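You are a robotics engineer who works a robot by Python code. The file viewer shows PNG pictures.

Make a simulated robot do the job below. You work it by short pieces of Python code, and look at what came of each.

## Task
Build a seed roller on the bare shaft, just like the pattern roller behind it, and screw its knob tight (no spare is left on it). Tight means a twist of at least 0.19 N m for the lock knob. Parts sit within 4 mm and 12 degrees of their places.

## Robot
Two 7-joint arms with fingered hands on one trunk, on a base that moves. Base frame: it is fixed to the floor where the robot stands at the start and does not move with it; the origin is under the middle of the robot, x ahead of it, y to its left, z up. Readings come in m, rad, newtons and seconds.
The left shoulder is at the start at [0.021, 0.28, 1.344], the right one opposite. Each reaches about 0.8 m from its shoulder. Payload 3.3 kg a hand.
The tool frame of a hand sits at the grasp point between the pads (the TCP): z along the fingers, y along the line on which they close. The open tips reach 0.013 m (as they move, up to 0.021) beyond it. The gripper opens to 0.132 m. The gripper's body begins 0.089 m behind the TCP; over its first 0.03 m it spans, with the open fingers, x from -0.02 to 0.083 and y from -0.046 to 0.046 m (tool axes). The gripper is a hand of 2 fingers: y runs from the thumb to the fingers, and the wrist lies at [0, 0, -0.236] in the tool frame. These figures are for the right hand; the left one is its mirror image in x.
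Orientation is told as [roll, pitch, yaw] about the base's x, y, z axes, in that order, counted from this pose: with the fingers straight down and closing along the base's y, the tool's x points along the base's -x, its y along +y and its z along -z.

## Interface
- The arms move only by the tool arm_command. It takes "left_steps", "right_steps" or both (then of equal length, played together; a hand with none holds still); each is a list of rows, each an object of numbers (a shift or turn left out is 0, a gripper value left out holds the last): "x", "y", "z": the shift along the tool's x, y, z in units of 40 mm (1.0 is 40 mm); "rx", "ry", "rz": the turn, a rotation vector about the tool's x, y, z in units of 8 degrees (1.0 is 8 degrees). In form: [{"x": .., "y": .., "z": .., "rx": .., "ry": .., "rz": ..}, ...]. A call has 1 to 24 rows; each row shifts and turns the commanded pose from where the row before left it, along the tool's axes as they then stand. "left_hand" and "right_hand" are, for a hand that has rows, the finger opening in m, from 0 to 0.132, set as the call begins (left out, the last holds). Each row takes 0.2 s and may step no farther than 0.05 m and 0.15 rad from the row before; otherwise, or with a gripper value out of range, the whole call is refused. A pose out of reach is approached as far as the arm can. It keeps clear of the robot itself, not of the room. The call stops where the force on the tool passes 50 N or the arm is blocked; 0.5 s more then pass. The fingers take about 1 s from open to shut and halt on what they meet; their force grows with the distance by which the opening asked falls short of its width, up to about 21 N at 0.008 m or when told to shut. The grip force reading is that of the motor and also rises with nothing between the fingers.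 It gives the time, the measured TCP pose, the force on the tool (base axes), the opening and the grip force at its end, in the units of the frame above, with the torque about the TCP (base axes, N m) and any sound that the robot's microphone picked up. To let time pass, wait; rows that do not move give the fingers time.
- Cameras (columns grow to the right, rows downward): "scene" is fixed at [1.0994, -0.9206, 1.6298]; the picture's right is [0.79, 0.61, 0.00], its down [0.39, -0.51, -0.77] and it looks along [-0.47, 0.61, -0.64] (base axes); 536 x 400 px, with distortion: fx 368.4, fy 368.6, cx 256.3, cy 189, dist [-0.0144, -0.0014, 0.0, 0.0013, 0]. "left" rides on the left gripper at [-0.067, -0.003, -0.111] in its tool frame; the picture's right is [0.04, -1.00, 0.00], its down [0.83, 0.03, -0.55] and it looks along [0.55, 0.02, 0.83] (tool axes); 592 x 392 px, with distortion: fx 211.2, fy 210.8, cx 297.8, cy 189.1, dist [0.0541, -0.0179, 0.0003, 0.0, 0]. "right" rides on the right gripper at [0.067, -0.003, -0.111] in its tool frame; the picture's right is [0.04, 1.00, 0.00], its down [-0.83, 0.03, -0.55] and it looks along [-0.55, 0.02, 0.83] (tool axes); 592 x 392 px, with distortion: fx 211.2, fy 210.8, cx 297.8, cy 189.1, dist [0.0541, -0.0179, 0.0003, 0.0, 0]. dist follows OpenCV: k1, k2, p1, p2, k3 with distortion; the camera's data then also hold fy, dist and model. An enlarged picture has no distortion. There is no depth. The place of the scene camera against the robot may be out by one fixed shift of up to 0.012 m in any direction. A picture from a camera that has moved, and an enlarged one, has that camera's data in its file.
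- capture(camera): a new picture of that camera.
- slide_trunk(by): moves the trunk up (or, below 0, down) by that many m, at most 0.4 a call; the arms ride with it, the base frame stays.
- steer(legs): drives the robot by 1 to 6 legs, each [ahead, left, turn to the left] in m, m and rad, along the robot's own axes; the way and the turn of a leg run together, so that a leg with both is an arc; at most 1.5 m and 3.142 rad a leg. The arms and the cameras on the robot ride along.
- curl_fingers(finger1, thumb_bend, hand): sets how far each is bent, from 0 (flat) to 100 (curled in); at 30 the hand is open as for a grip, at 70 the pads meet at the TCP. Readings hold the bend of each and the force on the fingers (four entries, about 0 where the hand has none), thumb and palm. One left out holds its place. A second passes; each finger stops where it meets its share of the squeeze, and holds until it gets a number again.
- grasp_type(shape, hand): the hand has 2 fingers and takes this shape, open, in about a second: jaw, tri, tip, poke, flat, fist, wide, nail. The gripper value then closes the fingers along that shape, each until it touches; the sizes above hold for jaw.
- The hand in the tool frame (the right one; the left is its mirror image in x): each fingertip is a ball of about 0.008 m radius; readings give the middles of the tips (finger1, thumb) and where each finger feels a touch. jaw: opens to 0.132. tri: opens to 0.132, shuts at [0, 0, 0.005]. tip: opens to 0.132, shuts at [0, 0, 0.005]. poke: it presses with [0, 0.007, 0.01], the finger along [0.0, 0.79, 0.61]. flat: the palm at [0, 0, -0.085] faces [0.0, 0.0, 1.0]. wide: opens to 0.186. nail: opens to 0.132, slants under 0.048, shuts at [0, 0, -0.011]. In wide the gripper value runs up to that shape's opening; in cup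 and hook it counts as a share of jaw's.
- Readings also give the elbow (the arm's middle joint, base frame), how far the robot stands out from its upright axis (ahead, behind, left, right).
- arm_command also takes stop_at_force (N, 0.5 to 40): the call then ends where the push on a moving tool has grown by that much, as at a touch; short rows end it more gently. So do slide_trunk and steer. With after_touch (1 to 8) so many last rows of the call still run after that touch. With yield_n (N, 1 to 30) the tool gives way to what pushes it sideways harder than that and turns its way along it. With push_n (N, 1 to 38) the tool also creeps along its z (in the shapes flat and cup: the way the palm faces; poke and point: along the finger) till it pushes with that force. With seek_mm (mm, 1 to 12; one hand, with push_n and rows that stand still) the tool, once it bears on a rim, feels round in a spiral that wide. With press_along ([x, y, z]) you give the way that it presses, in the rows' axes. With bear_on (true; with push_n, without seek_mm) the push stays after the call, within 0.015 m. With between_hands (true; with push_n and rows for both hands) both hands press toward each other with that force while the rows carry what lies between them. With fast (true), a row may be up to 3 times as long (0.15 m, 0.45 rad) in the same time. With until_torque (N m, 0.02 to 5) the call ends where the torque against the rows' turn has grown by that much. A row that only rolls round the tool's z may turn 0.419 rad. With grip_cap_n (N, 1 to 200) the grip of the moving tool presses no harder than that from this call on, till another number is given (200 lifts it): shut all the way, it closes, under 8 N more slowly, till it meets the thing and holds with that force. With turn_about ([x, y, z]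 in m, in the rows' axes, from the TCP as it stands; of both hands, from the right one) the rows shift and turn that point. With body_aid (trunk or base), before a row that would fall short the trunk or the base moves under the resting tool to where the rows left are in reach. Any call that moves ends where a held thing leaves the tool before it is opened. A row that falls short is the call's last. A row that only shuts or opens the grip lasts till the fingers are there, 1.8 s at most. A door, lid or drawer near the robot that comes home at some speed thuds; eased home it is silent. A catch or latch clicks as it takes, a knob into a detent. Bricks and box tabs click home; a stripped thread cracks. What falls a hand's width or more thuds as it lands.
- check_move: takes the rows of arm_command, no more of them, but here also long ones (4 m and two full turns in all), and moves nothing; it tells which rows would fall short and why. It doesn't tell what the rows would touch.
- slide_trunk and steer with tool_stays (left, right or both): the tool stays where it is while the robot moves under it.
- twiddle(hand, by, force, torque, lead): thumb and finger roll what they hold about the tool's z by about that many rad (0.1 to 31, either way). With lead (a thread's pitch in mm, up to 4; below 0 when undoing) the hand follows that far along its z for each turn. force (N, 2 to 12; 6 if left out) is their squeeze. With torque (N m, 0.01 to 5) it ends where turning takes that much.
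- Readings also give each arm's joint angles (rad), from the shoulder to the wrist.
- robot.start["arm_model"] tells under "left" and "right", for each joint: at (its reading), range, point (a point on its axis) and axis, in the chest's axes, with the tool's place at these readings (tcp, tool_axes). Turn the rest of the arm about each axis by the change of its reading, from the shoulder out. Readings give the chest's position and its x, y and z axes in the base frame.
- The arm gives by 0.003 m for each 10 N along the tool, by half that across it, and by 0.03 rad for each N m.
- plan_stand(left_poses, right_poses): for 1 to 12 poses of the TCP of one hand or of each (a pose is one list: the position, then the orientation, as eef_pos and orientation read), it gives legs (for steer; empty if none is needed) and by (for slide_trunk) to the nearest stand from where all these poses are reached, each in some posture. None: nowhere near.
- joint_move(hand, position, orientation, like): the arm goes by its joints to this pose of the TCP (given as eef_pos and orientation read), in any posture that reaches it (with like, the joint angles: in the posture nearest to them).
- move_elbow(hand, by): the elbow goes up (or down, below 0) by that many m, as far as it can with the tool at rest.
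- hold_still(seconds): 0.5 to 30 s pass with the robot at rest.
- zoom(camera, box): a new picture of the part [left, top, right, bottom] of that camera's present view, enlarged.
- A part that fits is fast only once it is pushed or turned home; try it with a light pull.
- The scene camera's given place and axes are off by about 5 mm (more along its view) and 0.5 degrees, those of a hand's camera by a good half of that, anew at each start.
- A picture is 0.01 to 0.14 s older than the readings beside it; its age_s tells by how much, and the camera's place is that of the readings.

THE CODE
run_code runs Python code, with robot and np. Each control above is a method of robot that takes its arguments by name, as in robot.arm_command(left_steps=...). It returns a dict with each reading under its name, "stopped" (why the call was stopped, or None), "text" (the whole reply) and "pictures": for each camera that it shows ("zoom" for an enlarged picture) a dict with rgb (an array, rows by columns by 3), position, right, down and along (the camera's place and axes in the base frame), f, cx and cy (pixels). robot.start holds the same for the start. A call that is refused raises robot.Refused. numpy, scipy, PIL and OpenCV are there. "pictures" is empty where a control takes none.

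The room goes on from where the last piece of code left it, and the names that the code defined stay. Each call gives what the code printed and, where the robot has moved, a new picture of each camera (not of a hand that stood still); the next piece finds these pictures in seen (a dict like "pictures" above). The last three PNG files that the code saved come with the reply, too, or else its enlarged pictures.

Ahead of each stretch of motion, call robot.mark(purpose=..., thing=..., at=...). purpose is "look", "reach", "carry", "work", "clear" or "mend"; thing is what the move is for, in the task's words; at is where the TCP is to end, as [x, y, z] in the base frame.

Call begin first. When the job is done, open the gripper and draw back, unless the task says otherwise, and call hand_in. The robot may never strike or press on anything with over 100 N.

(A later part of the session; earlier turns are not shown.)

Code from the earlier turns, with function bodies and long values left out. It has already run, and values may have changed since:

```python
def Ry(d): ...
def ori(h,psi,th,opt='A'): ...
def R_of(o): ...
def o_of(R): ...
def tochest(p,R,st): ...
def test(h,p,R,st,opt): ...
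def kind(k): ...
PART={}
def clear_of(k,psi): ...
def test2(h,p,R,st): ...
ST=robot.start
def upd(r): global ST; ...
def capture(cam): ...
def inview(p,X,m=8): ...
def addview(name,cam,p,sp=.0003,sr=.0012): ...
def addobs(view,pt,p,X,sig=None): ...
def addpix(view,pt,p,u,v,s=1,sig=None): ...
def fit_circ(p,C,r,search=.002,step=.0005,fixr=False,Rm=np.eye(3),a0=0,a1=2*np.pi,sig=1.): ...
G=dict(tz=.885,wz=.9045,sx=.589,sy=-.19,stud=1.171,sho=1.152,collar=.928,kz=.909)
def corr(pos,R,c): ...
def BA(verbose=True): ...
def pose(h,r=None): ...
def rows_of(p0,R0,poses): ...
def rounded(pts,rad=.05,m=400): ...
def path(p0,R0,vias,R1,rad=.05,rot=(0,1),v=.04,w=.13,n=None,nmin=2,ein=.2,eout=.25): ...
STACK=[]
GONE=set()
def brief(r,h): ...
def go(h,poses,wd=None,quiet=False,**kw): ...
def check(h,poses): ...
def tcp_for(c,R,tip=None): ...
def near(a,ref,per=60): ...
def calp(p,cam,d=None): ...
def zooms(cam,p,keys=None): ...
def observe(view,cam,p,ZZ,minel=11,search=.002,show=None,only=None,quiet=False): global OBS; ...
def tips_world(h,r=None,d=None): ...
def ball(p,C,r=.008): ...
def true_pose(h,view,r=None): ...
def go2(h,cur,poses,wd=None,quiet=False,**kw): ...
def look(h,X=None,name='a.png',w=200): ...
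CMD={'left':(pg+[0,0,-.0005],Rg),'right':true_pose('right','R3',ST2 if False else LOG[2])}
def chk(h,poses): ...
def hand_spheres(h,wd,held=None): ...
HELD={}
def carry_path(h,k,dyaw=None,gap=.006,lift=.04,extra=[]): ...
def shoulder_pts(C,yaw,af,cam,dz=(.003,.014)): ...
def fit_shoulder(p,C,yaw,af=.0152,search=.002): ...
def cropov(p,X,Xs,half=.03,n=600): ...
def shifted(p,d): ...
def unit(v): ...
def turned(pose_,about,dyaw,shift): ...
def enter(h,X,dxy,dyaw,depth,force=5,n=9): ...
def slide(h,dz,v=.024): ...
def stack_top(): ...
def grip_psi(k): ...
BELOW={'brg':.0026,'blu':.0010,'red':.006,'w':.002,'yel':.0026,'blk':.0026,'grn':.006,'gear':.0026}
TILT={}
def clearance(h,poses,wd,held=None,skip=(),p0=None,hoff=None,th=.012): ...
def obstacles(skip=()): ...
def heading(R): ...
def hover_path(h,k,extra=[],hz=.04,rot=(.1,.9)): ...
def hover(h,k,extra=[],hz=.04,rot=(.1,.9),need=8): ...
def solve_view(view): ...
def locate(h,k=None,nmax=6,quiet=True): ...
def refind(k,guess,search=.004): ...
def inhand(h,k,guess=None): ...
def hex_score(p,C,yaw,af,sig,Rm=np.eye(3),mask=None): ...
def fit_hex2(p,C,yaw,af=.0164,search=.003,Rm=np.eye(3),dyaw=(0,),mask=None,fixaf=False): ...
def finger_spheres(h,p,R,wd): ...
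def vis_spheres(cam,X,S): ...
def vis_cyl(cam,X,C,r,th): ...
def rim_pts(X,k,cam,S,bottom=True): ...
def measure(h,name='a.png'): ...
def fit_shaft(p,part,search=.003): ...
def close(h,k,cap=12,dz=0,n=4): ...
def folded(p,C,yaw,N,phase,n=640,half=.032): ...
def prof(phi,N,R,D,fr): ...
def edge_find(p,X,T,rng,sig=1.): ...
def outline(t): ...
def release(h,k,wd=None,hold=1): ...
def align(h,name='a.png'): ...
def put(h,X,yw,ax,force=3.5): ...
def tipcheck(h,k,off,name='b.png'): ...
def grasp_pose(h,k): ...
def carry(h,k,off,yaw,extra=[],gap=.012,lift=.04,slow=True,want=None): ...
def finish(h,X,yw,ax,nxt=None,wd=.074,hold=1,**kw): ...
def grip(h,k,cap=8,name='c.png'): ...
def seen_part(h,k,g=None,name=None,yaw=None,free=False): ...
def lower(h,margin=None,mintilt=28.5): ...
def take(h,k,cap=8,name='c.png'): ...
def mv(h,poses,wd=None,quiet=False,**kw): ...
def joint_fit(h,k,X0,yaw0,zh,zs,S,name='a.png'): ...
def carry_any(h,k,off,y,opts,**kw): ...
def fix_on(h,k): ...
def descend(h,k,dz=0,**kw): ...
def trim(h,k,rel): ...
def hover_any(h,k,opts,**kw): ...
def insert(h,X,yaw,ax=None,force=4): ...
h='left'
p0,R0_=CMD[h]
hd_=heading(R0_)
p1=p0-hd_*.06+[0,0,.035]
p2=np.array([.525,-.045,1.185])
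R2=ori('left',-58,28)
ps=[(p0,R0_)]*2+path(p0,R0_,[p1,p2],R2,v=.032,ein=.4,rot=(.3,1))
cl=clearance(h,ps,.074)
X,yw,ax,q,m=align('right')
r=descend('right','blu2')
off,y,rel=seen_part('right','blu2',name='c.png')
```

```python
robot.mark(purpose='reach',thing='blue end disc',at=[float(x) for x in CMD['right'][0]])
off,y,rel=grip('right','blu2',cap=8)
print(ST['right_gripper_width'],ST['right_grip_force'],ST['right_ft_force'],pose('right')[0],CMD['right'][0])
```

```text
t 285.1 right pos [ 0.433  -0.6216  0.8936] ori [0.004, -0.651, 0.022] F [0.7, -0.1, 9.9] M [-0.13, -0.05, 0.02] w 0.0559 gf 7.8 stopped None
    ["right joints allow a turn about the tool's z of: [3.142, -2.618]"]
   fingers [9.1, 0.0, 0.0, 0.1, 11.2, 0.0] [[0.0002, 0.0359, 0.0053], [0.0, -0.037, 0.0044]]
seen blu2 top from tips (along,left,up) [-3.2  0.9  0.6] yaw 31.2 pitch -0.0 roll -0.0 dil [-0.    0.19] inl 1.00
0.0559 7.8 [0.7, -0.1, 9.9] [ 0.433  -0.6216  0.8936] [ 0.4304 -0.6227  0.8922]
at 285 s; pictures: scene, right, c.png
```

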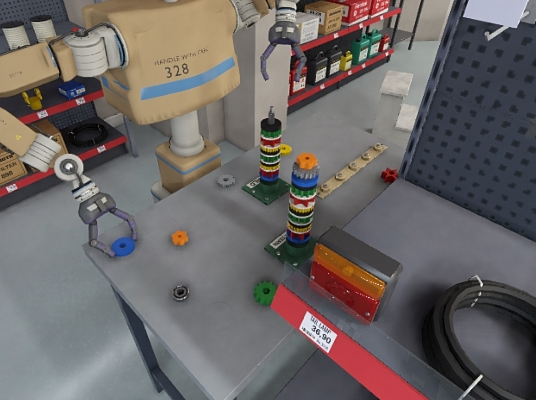

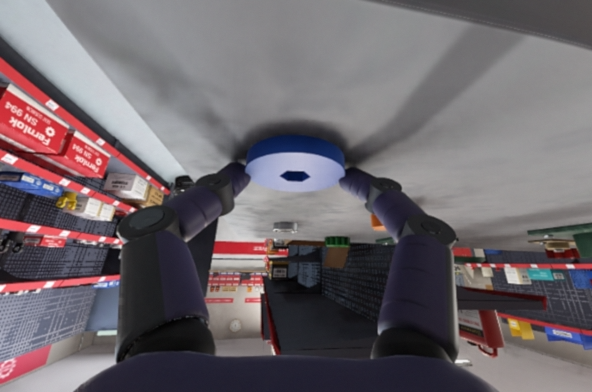

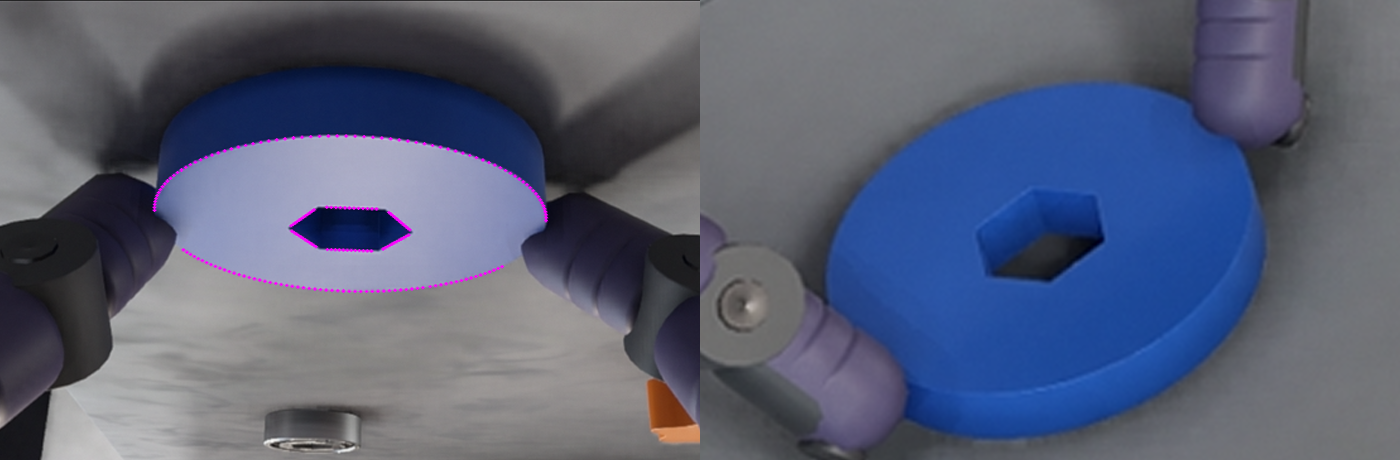

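```python
h='right';k='blu2'
p0,R0_=CMD[h]
robot.mark(purpose='carry',thing='blue end disc onto the shaft',at=[float(G['sx']),float(G['sy']),float(stack_top()+.012)])
GONE.add(k)
r=mv(h,[(p0+[0,0,z],R0_) for z in(.002,.005,.009,.015,.022)])
off,y,rel=seen_part(h,k,name='c.png',free=True)
print(ST['right_gripper_width'],ST['right_grip_force'],r['right_finger forces'])
assert ST['right_gripper_width']>.052 and abs(rel[2])<.003
carry_any(h,k,off,y,[[[.58,-.50,1.0]],[[.60,-.42,1.02]],[[.56,-.55,.98],[.60,-.38,1.10]]],slow=False,lift=.025)
X,yw,ax,q,m=align(h)
```

```text
t 286.5 right pos [ 0.4317 -0.6221  0.9123] ori [0.007, -0.646, 0.021] F [0.5, -0.9, 0.5] M [0.02, -0.01, 0.03] w 0.0546 gf 8.0 stopped None
    ["right joints allow a turn about the tool's z of: [3.142, -2.793]"]
seen blu2 top from tips (along,left,up) [-3.6 -0.3  0.4] yaw 31.3 pitch 0.3 roll 0.2 dil [-0.    0.19] inl 1.00
0.0546 8.0 [7.0, 0.0, 0.1, 0.1, 7.0, 0.0]
carry blu2 20 heading 23.8 {'shaft': 13.0, 'table': 36.0, 'knob': 52.9, 'on_blkF': 65.6}
t 291.7 right pos [ 0.5954 -0.1886  1.1918] ori [0.014, -0.646, 0.404] F [0.3, -0.2, 0.6] M [0.0, 0.03, -0.01] w 0.0541 gf 7.7 stopped None
    ["right joints allow a turn about the tool's z of: [1.571, -4.712]"]
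shaft [-0.7  0.3 -0.7] ac 18.27 sc 0.30 n 59 | hole yaw 53.9 af 17.10 sc 0.45 | rim: scale -0.8% off (0.2,-0.1) pitch 0.0 deg | scene sc 0.71 nhex 39
hole-shaft [ 3.56 -1.88 36.11] miss -0.36 w [0.12 0.58 0.81]  by size [ 2.76 -2.14 36.64]  planned z 39.0
joint: hole-shaft [ 3.49 -1.9  36.02] yaw 53.5 pitch -0.1 roll 0.3 dil [ 0.    0.12 -0.1   0.15] rng 0.6 up -0.1 sd [0.14 0.09 0.11] n [137, 72, 86, 42] inl 0.96
at 292 s; pictures: scene, right, c.png, a.png
```

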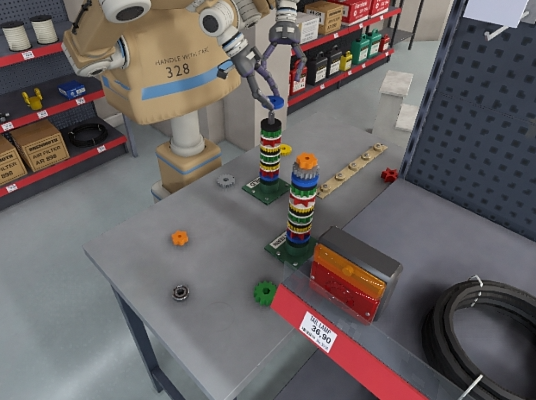

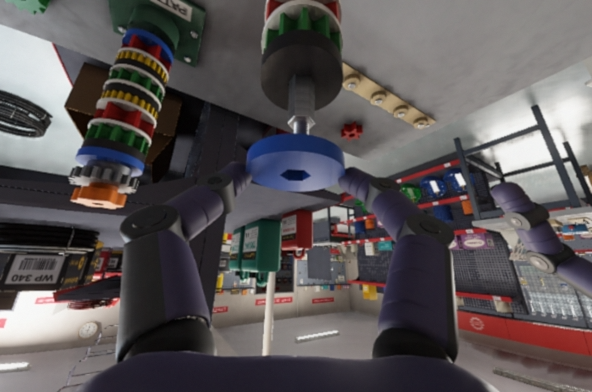

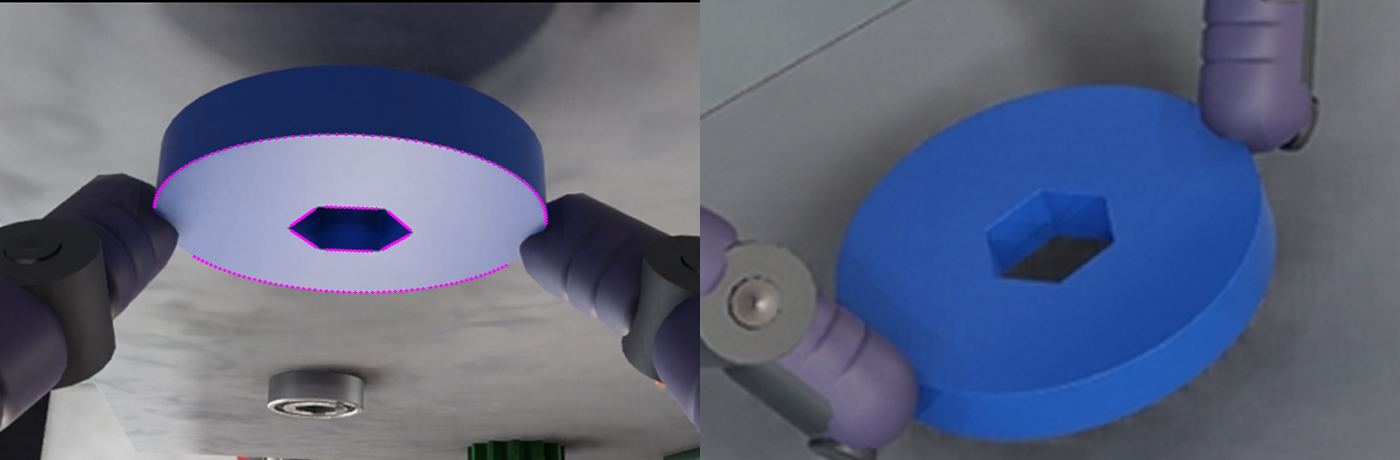

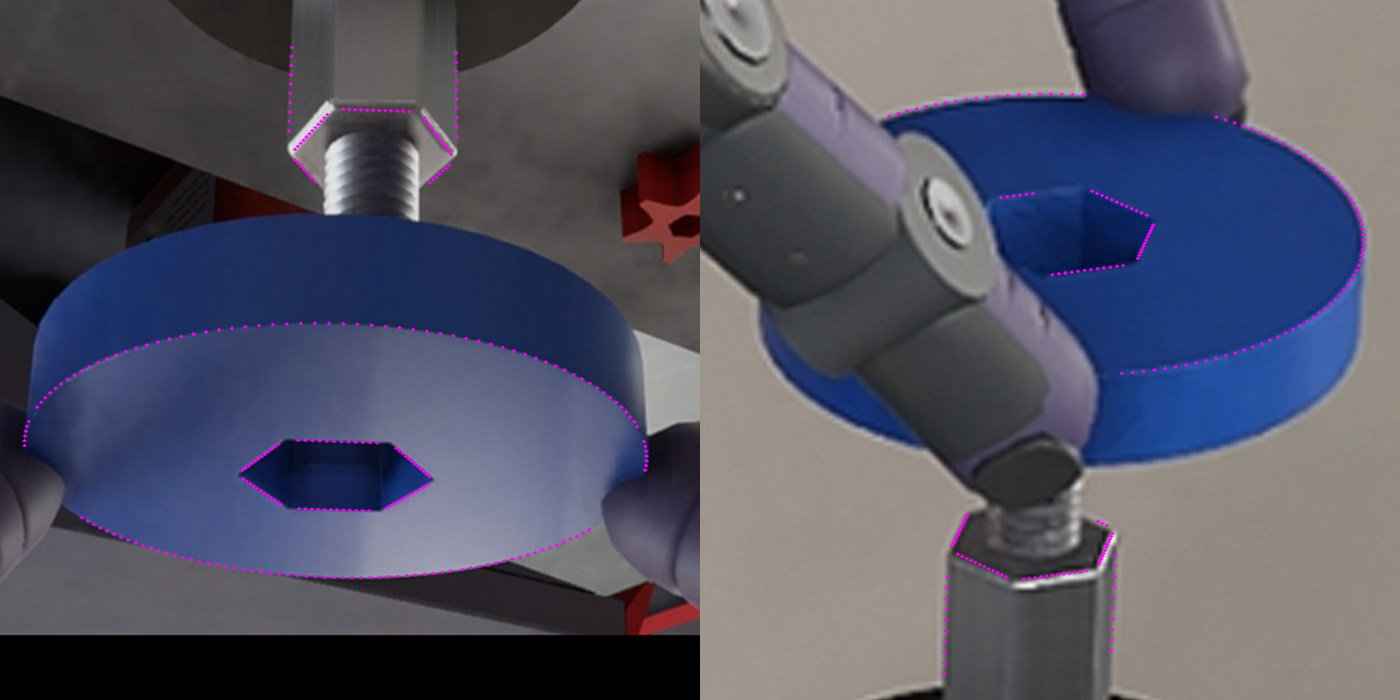

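```python
finish('right',X,yw,ax,None)
print(STACK[-3:],stack_top())
hover_any('right','brgR',[[],[[.60,-.42,1.10]],[[.60,-.45,1.05]]])
off,y,rel=seen_part('right','brgR',g=PART['brgR']['c'],name='c.png')
```

```text
t 293.8 right pos [ 0.5921 -0.1883  1.1561] ori [0.014, -0.646, 0.404] F [0.0, -0.3, -0.1] M [-0.01, 0.03, 0.01] w 0.054 gf 7.6 stopped None
    ["right joints allow a turn about the tool's z of: [1.571, -4.712]"]
lower 0.0238 2 {'on_blkF': 6.3, 'shaft': 14.6, 'on_grnL': 19.1, 'on_w5': 38.1}
t 294.7 right pos [ 0.5921 -0.1872  1.1326] ori [0.014, -0.647, 0.404] F [0.2, -0.3, 3.1] M [-0.06, 0.0, 0.01] w 0.0541 gf 7.8 stopped None
    ["right joints allow a turn about the tool's z of: [1.571, -4.712]"]
   fingers [6.9, 0.0, 0.0, 0.0, 7.6, 0.0]
release 5 {'on_blu2': 4.2, 'on_blkF': 10.8, 'on_grnL': 23.3, 'shaft': 24.6}
t 296.8 right pos [ 0.5356 -0.2144  1.1683] ori [0.014, -0.647, 0.404] F [0.8, -0.5, 0.4] M [0.02, -0.02, -0.01] w 0.074 gf 0.0 stopped None
    ["right joints allow a turn about the tool's z of: [1.222, -4.712]"]
['grnL', 'blkF', 'blu2'] 1.1265
hover brgR 15 {'on_blu2': 32.5, 'brgR': 36.3, 'on_blkF': 37.6, 'table': 40.6}
t 301.0 right pos [ 0.6577 -0.6308  0.9326] ori [0.008, -0.611, 0.518] F [-0.3, 0.0, 0.1] M [0.0, 0.0, -0.01] w 0.056 gf 0.1 stopped None
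    ["right joints allow a turn about the tool's z of: [3.491, -2.967]"]
seen brgR top from tips (along,left,up) [ -1.3   2.4 -35.6] yaw 60.4 pitch 0.0 roll -0.0 dil [-0.    0.03] inl 0.99
at 301 s; pictures: scene, right, b.png, c.png
```

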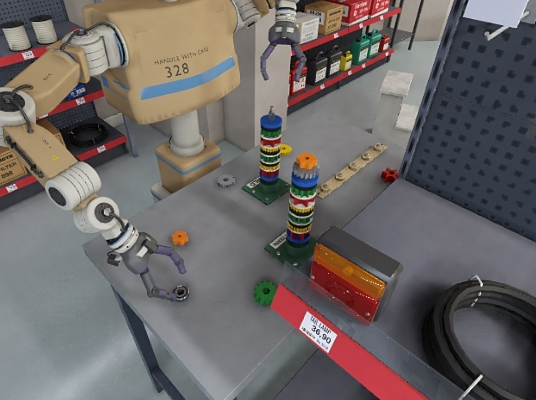

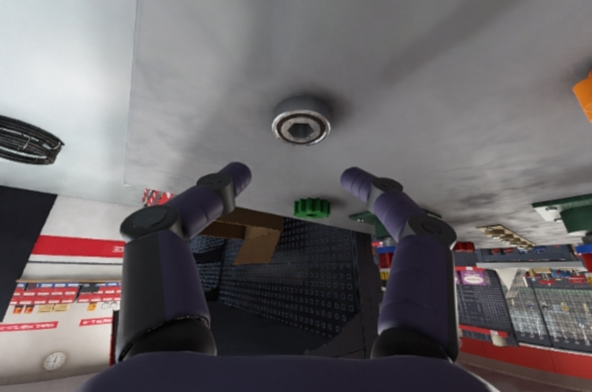

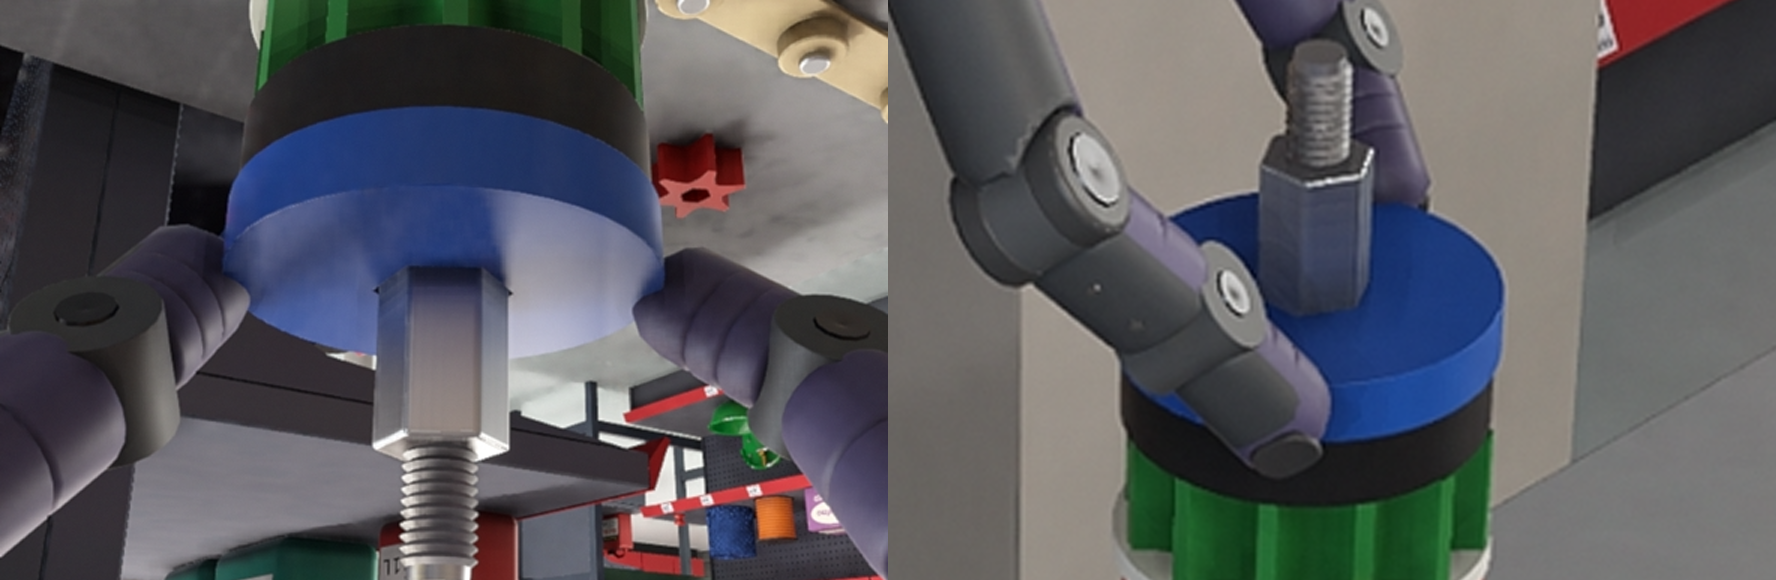

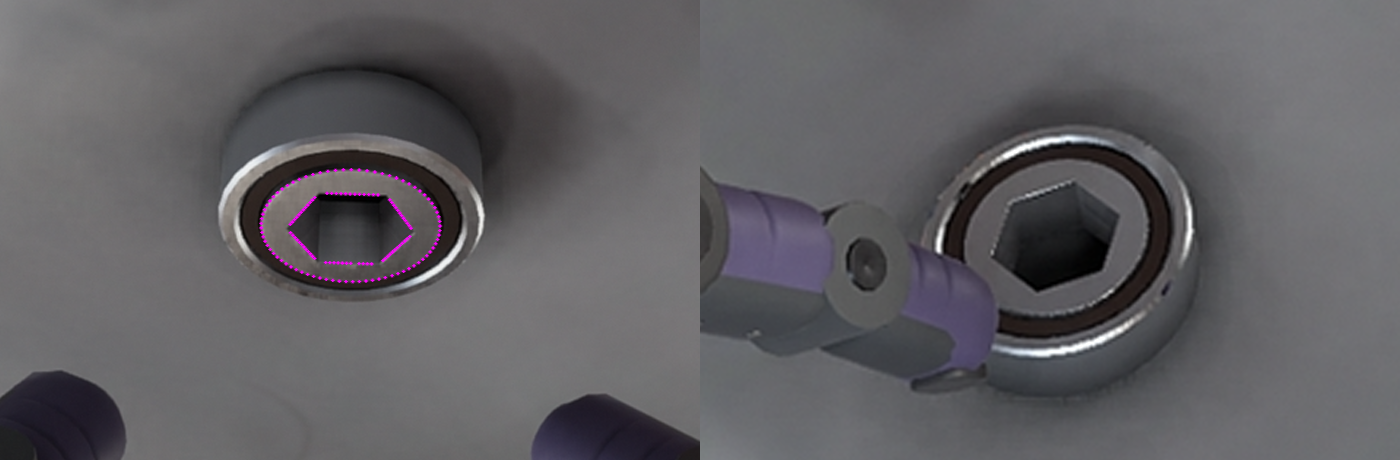

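```python
off,y=take('right','brgR',cap=9)
print(ST['right_gripper_width'],ST['right_grip_force'],ST['right_ft_force'])
```

```text
seen brgR top from tips (along,left,up) [ -1.3   2.4 -35.6] yaw 60.3 pitch 0.0 roll -0.0 dil [-0.    0.03] inl 0.99
   fix [ 1.6 -1.8 -0.1] drift [0. 0. 0.] read-new [-0.7  0.6 -1.1] yaw 60.3 vs 59.9
descend brgR 6 {'table': 0.6, 'knob': 80.0, 'grnF': 162.2, 'pplate': 211.2}
t 302.6 right pos [ 0.6563 -0.6297  0.8934] ori [0.005, -0.615, 0.519] F [0.1, -0.2, 4.7] M [-0.02, -0.08, -0.02] w 0.056 gf 0.0 stopped None
    ["right joints allow a turn about the tool's z of: [6.283, -2.967]"]
   touch [1.6, 0.1, 0.1, 0.1, 2.5, 0.1]
seen brgR top from tips (along,left,up) [-0.1  0.6  4.6] yaw 59.3 pitch -0.0 roll 0.0 dil [ 0.   -0.03] inl 0.93
t 303.7 right pos [ 0.6566 -0.6302  0.8933] ori [0.001, -0.616, 0.52] F [1.2, -0.1, 2.7] M [-0.08, -0.08, -0.01] w 0.0361 gf 9.2 stopped None
    ["right joints allow a turn about the tool's z of: [6.283, -2.967]"]
   fingers [8.3, 0.0, 0.1, 0.1, 11.1, 0.0] [[-0.0002, 0.0251, 0.0052], [-0.0001, -0.0258, 0.0046]]
seen brgR top from tips (along,left,up) [-0.2 -0.6  4.6] yaw 61.0 pitch -0.0 roll 0.0 dil [-0.    0.01] inl 0.95
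0.0361 9.2 [1.2, -0.1, 2.7]
at 304 s; pictures: scene, right, c.png
```

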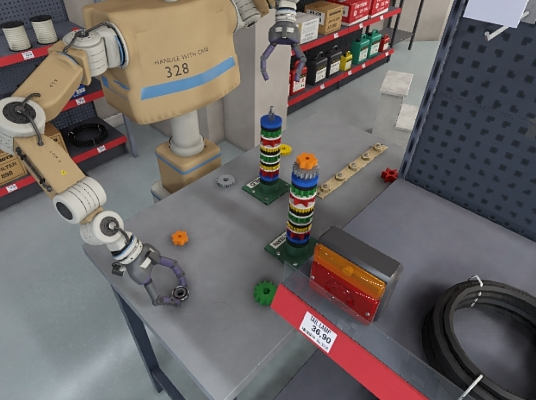

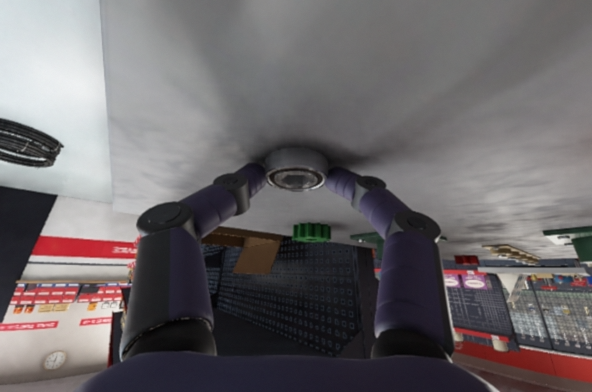

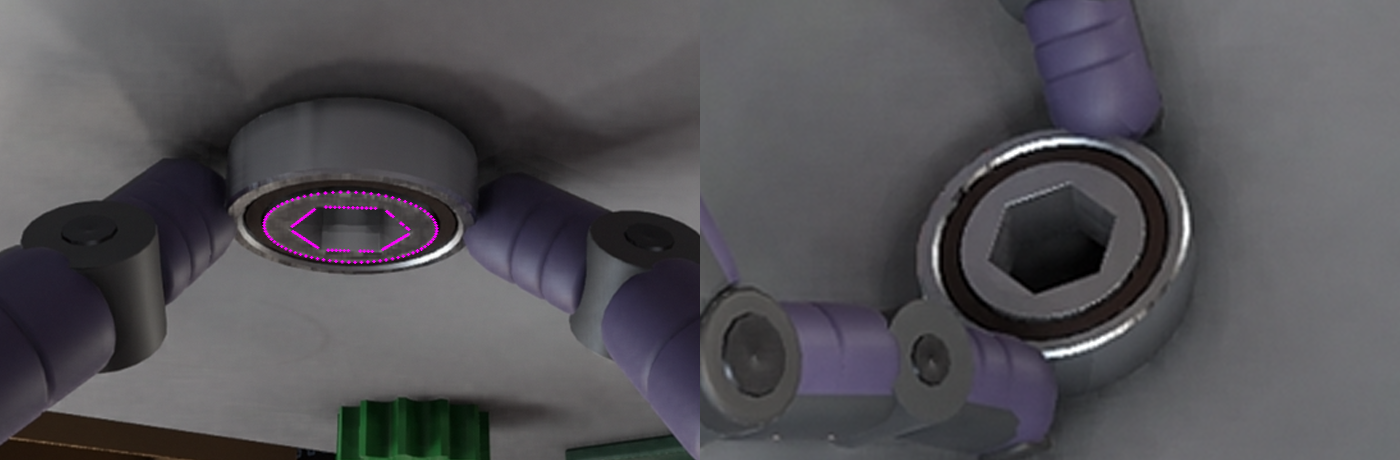

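```python
carry_any('right','brgR',off,y,[[],[[.62,-.48,1.05]],[[.60,-.42,1.08]]])
print(ST['right_gripper_width'],ST['right_grip_force'])
X,yw,ax,q,m=align('right')
```

```text
carry brgR 20 heading 22.5 {'shaft': 13.0, 'table': 26.6, 'on_blu2': 54.7, 'on_blkF': 64.7}
t 308.8 right pos [ 0.592  -0.1903  1.1916] ori [0.011, -0.61, 0.388] F [-0.1, 0.0, -1.5] M [-0.03, 0.03, 0.01] w 0.0342 gf 8.9 stopped None
    ["right joints allow a turn about the tool's z of: [1.571, -4.712]"]
0.0342 8.9
shaft [-0.   0.7  0.3] ac 18.04 sc 0.27 n 60 | hole yaw 53.6 af 16.80 sc 0.53 |  | scene sc 0.63 nhex 40
hole-shaft [ 2.39 -0.31 36.54] miss -1.00 w [0.14 0.58 0.8 ]  by size [ 2.68  0.08 36.83]  planned z 41.0
joint: hole-shaft [ 1.98 -0.27 36.07] yaw 53.5 pitch 0.5 roll 0.2 dil [ 0.02  0.05 -0.07  0.03] rng 1.1 up -0.8 sd [0.18 0.1  0.15] n [77, 72, 36, 48] inl 0.94
at 309 s; pictures: scene, right, a.png
```

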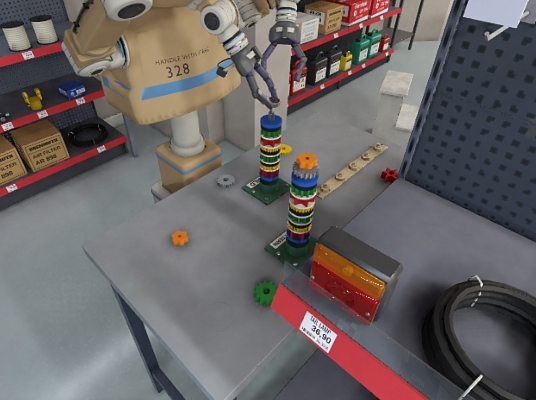

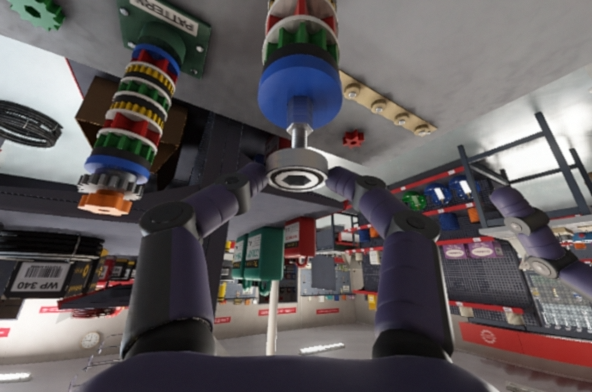

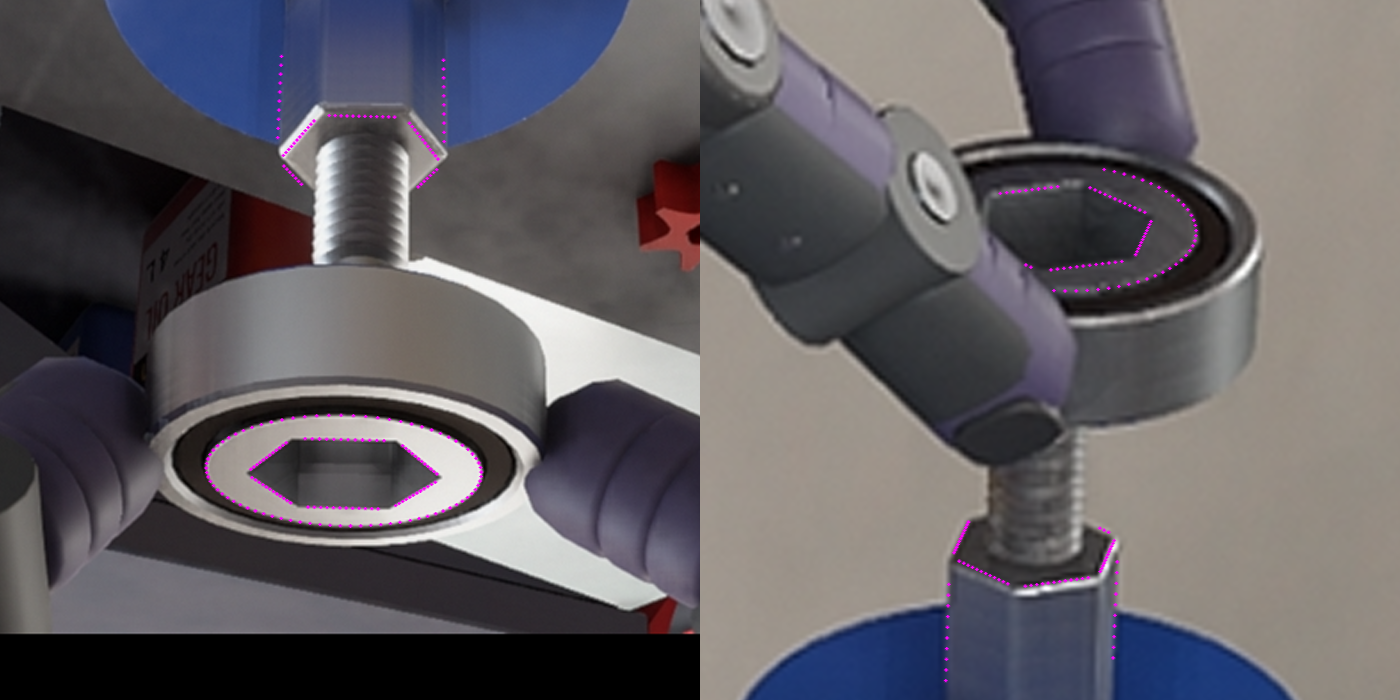

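```python
h='right';k='brgR'
r=insert(h,X,yw,None,3.5)
print(r['stopped'],r['right_ft_force'])
if r['stopped'] is None and abs(r['right_ft_force'][2])<3:
    r=lower(h,margin=.0022)
p,z,s=look(h,name='b.png')
```

```text
t 310.8 right pos [ 0.5886 -0.1879  1.1548] ori [0.009, -0.61, 0.388] F [0.9, 0.1, -0.6] M [0.0, -0.04, -0.02] w 0.0341 gf 9.0 stopped None
    ["right joints allow a turn about the tool's z of: [1.571, -4.712]"]
None [0.9, 0.1, -0.6]
lower 0.0114 2 {'on_blu2': 6.3, 'shaft': 6.5, 'on_blkF': 16.3, 'on_grnL': 28.3}
t 311.7 right pos [ 0.589  -0.1905  1.1431] ori [0.008, -0.611, 0.39] F [0.5, -0.7, 2.2] M [-0.01, -0.03, 0.0] w 0.0342 gf 4.6 stopped None
    ["right joints allow a turn about the tool's z of: [1.571, -4.712]"]
   fingers [8.6, 0.1, 0.0, 0.1, 10.6, 0.0]
at 312 s; pictures: scene, right, b.png
```

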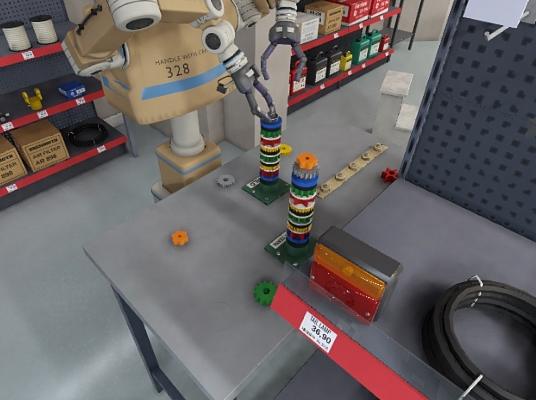

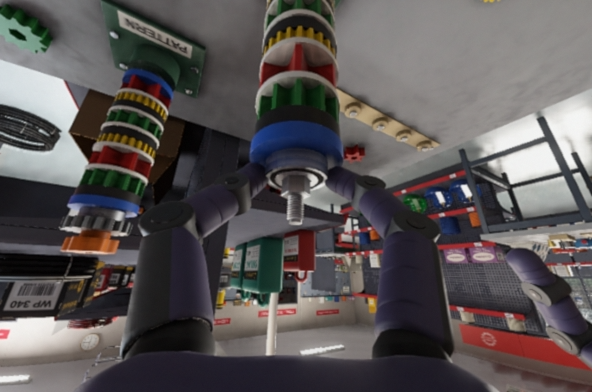

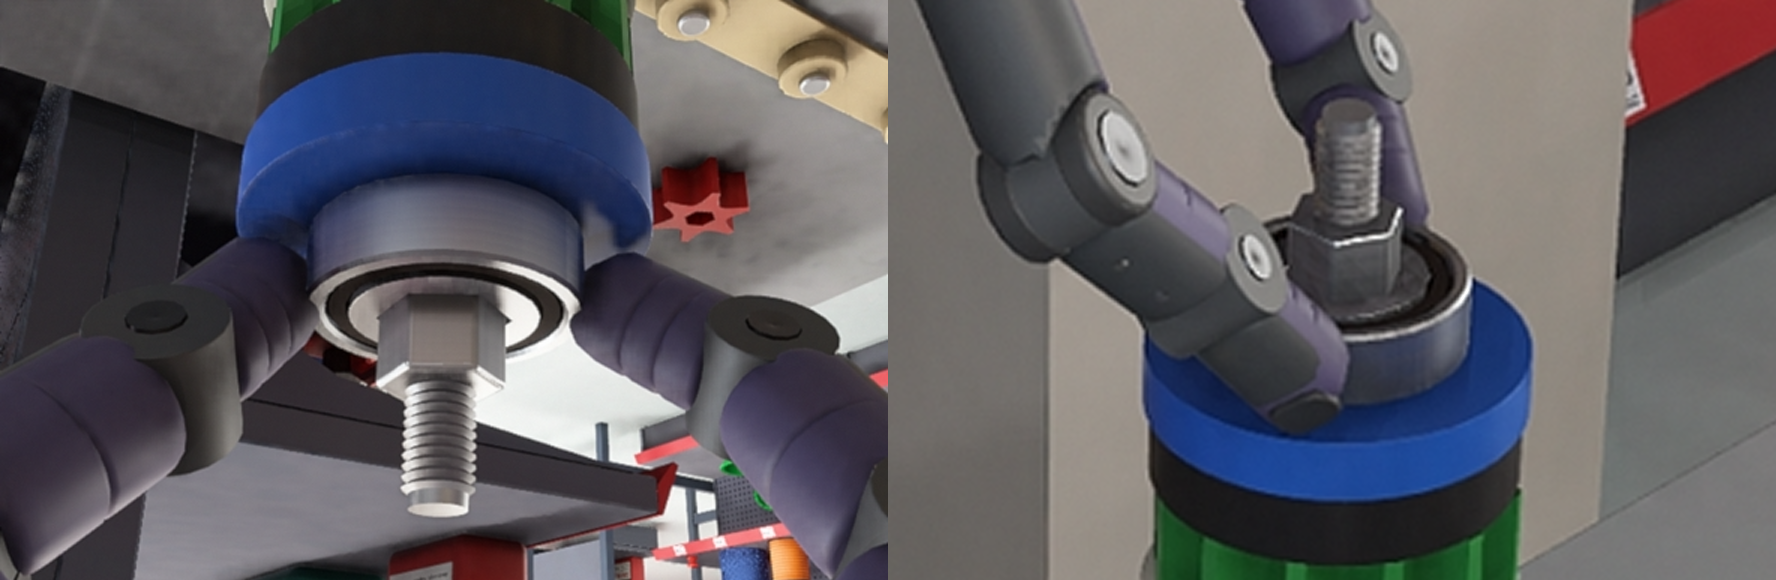

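```python
STACK.append('brgR'); release('right','brgR',wd=.074)
print(stack_top())
ps=hover_path('right','gear',[],.04,(.1,.9)); print(len(ps),clearance('right',ps,.074),chk('right',ps))
hover_any('right','gear',[[],[[.52,-.28,1.05]],[[.54,-.32,1.05]]])
off,y,rel=seen_part('right','gear',g=PART['gear']['c'],name='c.png')
```

```text
release 5 {'on_blu2': 11.4, 'on_brgR': 15.5, 'on_blkF': 20.0, 'shaft': 26.4}
t 314.0 right pos [ 0.5304 -0.2148  1.1782] ori [0.01, -0.61, 0.387] F [-0.4, -0.3, -0.9] M [-0.03, 0.02, 0.01] w 0.0743 gf 0.0 stopped None
    ["right joints allow a turn about the tool's z of: [1.222, -4.712]"]
1.1385
8 {'gear': 31.9, 'table': 40.6, 'on_blu2': 49.7, 'on_blkF': 53.0} True
hover gear 8 {'gear': 32.0, 'table': 40.5, 'on_blu2': 49.7, 'on_blkF': 53.1}
t 316.8 right pos [ 0.4618 -0.2495  0.9322] ori [0.011, -0.571, 0.892] F [-0.3, 0.3, -0.5] M [0.04, -0.04, -0.01] w 0.0743 gf 0.0 stopped None
    ["right joints allow a turn about the tool's z of: [2.443, -3.491]"]
seen gear top from tips (along,left,up) [  0.9   0.3 -35.3] yaw 21.5 pitch -0.0 roll 0.0 dil [-0.    0.11] inl 0.99
at 317 s; pictures: scene, right, c.png
```

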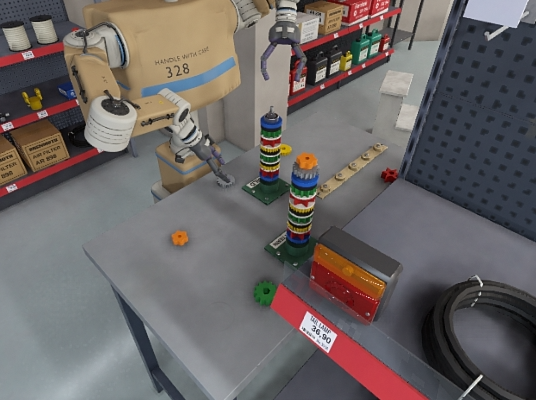

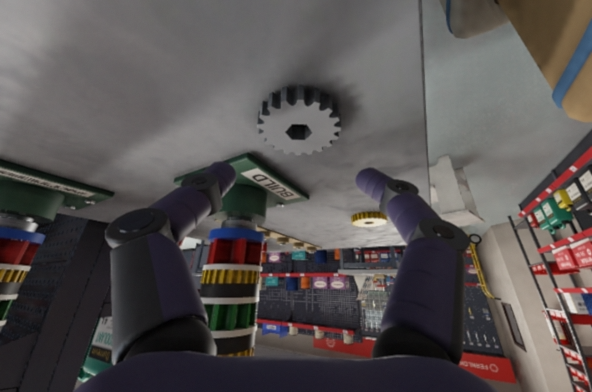

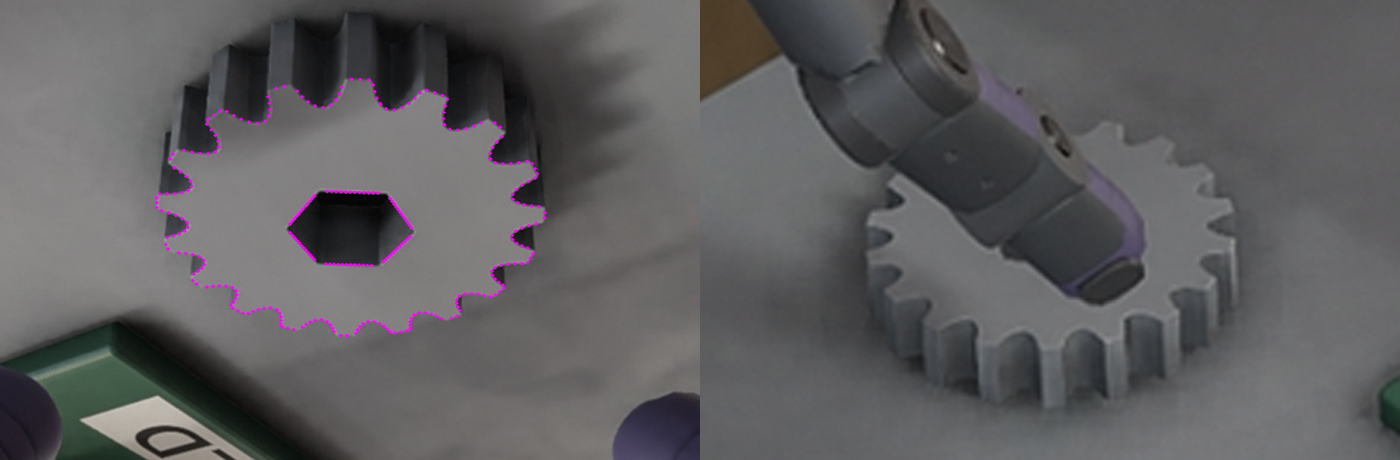

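```python
off,y=take('right','gear',cap=8)
print(ST['right_gripper_width'],ST['right_grip_force'],ST['right_ft_force'])
```

```text
seen gear top from tips (along,left,up) [  0.9   0.3 -35.3] yaw 21.5 pitch -0.0 roll 0.0 dil [-0.    0.11] inl 0.99
   fix [-0.9 -1.5 -0.4] drift [0. 0. 0.] read-new [ 0.2  0.8 -1.3] yaw 21.5 vs 21.5
descend gear 6 {'table': 0.5, 'plate': 47.8, 'on_blu1': 89.6, 'on_w1': 89.6}
t 318.5 right pos [ 0.463  -0.248   0.8941] ori [0.008, -0.574, 0.892] F [-0.5, -1.1, 7.6] M [-0.15, -0.19, -0.06] w 0.0746 gf 0.1 stopped None
    ["right joints allow a turn about the tool's z of: [2.793, -3.491]"]
   touch [2.1, 0.0, 0.1, 0.0, 6.4, 0.1]
seen gear top from tips (along,left,up) [-0.9  0.4  3.2] yaw 21.7 pitch 0.0 roll 0.1 dil [-0.    0.11] inl 0.98
t 319.8 right pos [ 0.4646 -0.2476  0.8937] ori [0.003, -0.574, 0.894] F [1.0, -0.6, 9.2] M [-0.07, -0.17, -0.01] w 0.0516 gf 8.2 stopped None
    ["right joints allow a turn about the tool's z of: [2.793, -3.491]"]
   fingers [8.9, 0.0, 0.0, 0.1, 11.3, 0.0] [[-0.0001, 0.032, 0.0051], [0.0007, -0.0345, 0.0059]]
seen gear top from tips (along,left,up) [-0.8 -1.7  3.3] yaw 21.5 pitch 0.0 roll 0.0 dil [0.   0.11] inl 0.97
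0.0516 8.2 [1.0, -0.6, 9.2]
at 320 s; pictures: scene, right, c.png
```

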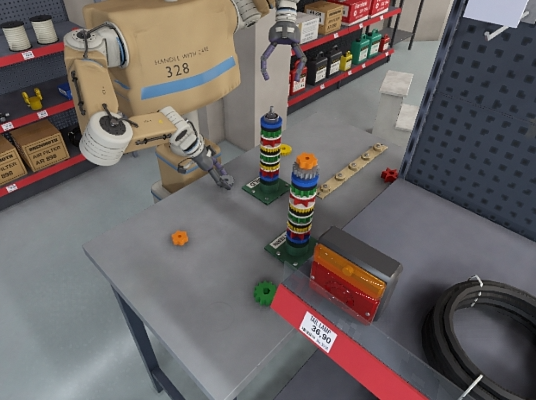

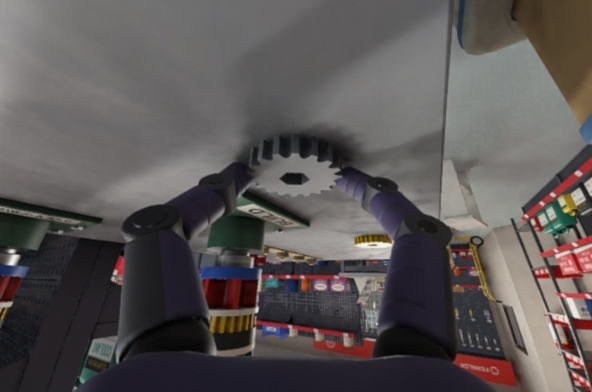

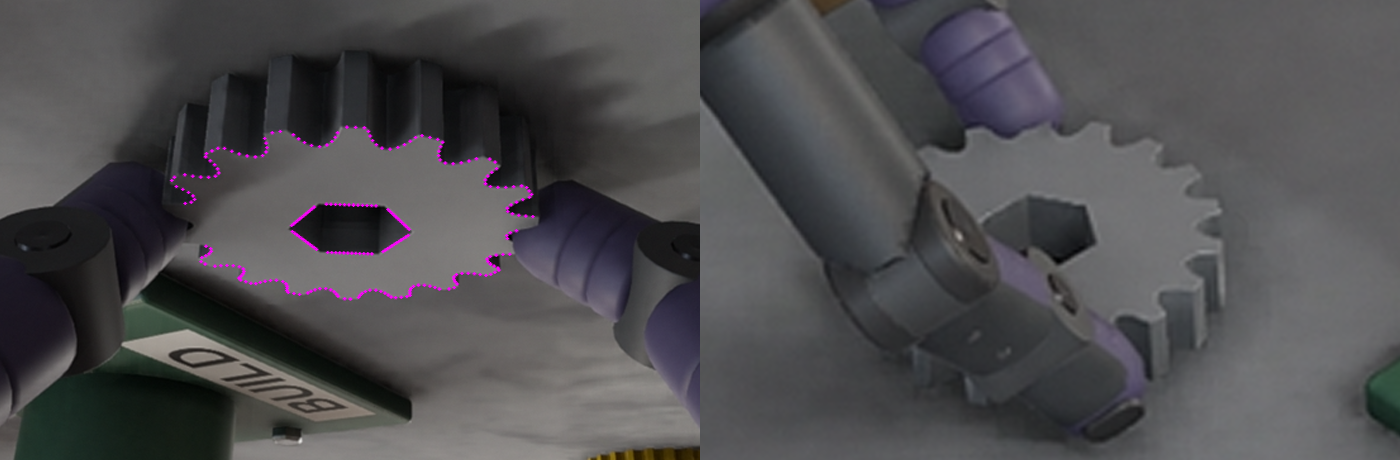

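```python
carry_any('right','gear',off,y,[[],[[.50,-.24,1.08]],[[.52,-.27,1.08]]])
print(ST['right_gripper_width'],ST['right_grip_force'])
X,yw,ax,q,m=align('right')
```

```text
carry gear 15 heading 23.5 {'shaft': 13.0, 'table': 27.7, 'on_blu2': 40.3, 'on_blkF': 43.3}
t 323.9 right pos [ 0.5903 -0.1866  1.1917] ori [0.006, -0.577, 0.409] F [0.3, 0.6, -2.1] M [0.02, 0.0, 0.02] w 0.0505 gf 8.3 stopped None
    ["right joints allow a turn about the tool's z of: [1.571, -4.712]"]
0.0505 8.3
shaft [-0.9  0.6 -0.7] ac 18.07 sc 0.32 n 51 | hole yaw 53.8 af 17.16 sc 0.43 |  | scene sc 0.39 nhex 39
hole-shaft [ 0.54 -0.52 38.44] miss -1.09 w [0.17 0.59 0.79]  by size [-1.46 -1.13 40.02]  planned z 41.0
joint: hole-shaft [-0.06 -0.57 37.79] yaw 53.7 pitch -0.3 roll -0.0 dil [ 0.    0.12 -0.07  0.05] rng 0.9 up -1.1 sd [0.15 0.08 0.1 ] n [187, 72, 115, 51] inl 0.90
at 324 s; pictures: scene, right, a.png
```

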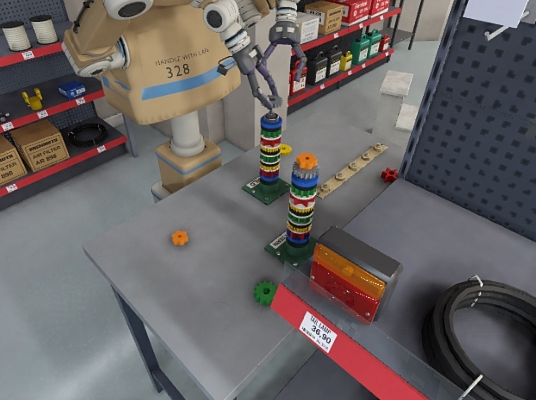

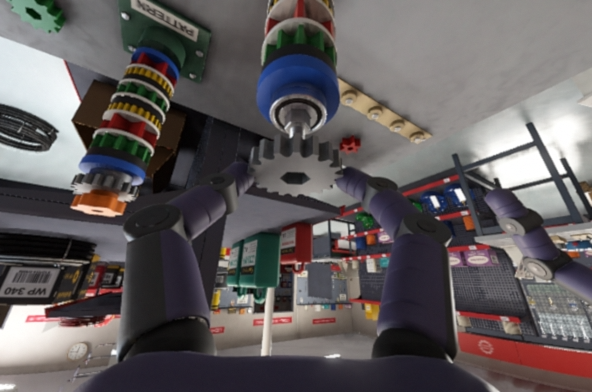

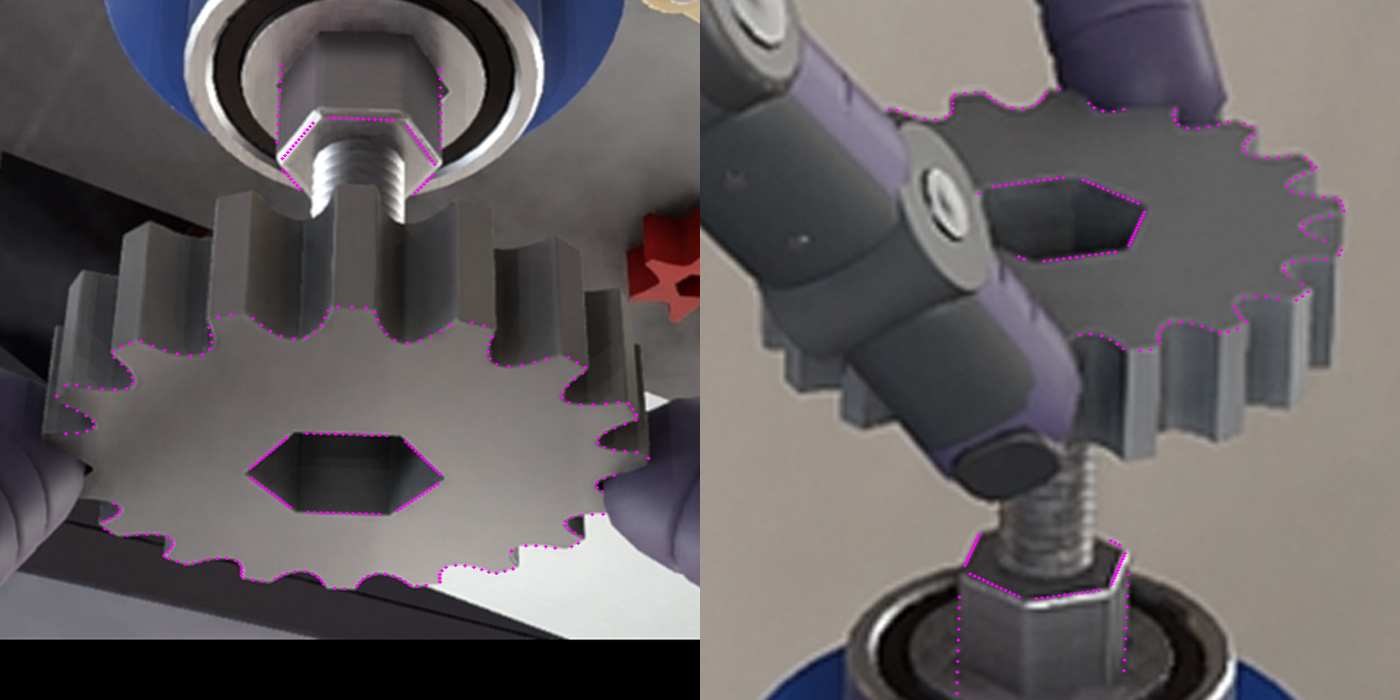

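```python
h='right';k='gear'
r=insert(h,X,yw,None,3.5)
print(r['stopped'],r['right_ft_force'],r['right_finger forces'])
p,z,s=look(h,name='b.png')
```

```text
t 326.1 right pos [ 0.5927 -0.1894  1.1636] ori [0.007, -0.578, 0.407] F [-0.1, 1.3, 4.5] M [0.03, -0.01, 0.01] w 0.0379 gf 6.9 stopped stopped in row 8 (right hand): the force on the tool changed by as much as was asked; the commanded pose now lies on the row's line, as far along as the tool got
    ["right joints allow a turn about the tool's z of: [1.571, -4.712]", "stopped in row 8 (right hand): the force on the tool changed by as much as was asked; the commanded pose now lies on the row's line, as far along as the tool got"]
stopped in row 8 (right hand): the force on the tool changed by as much as was asked; the commanded pose now lies on the row's line, as far along as the tool got [-0.1, 1.3, 4.5] [6.2, 0.1, 0.0, 0.1, 4.4, 0.0]
at 326 s; pictures: scene, right, b.png
```

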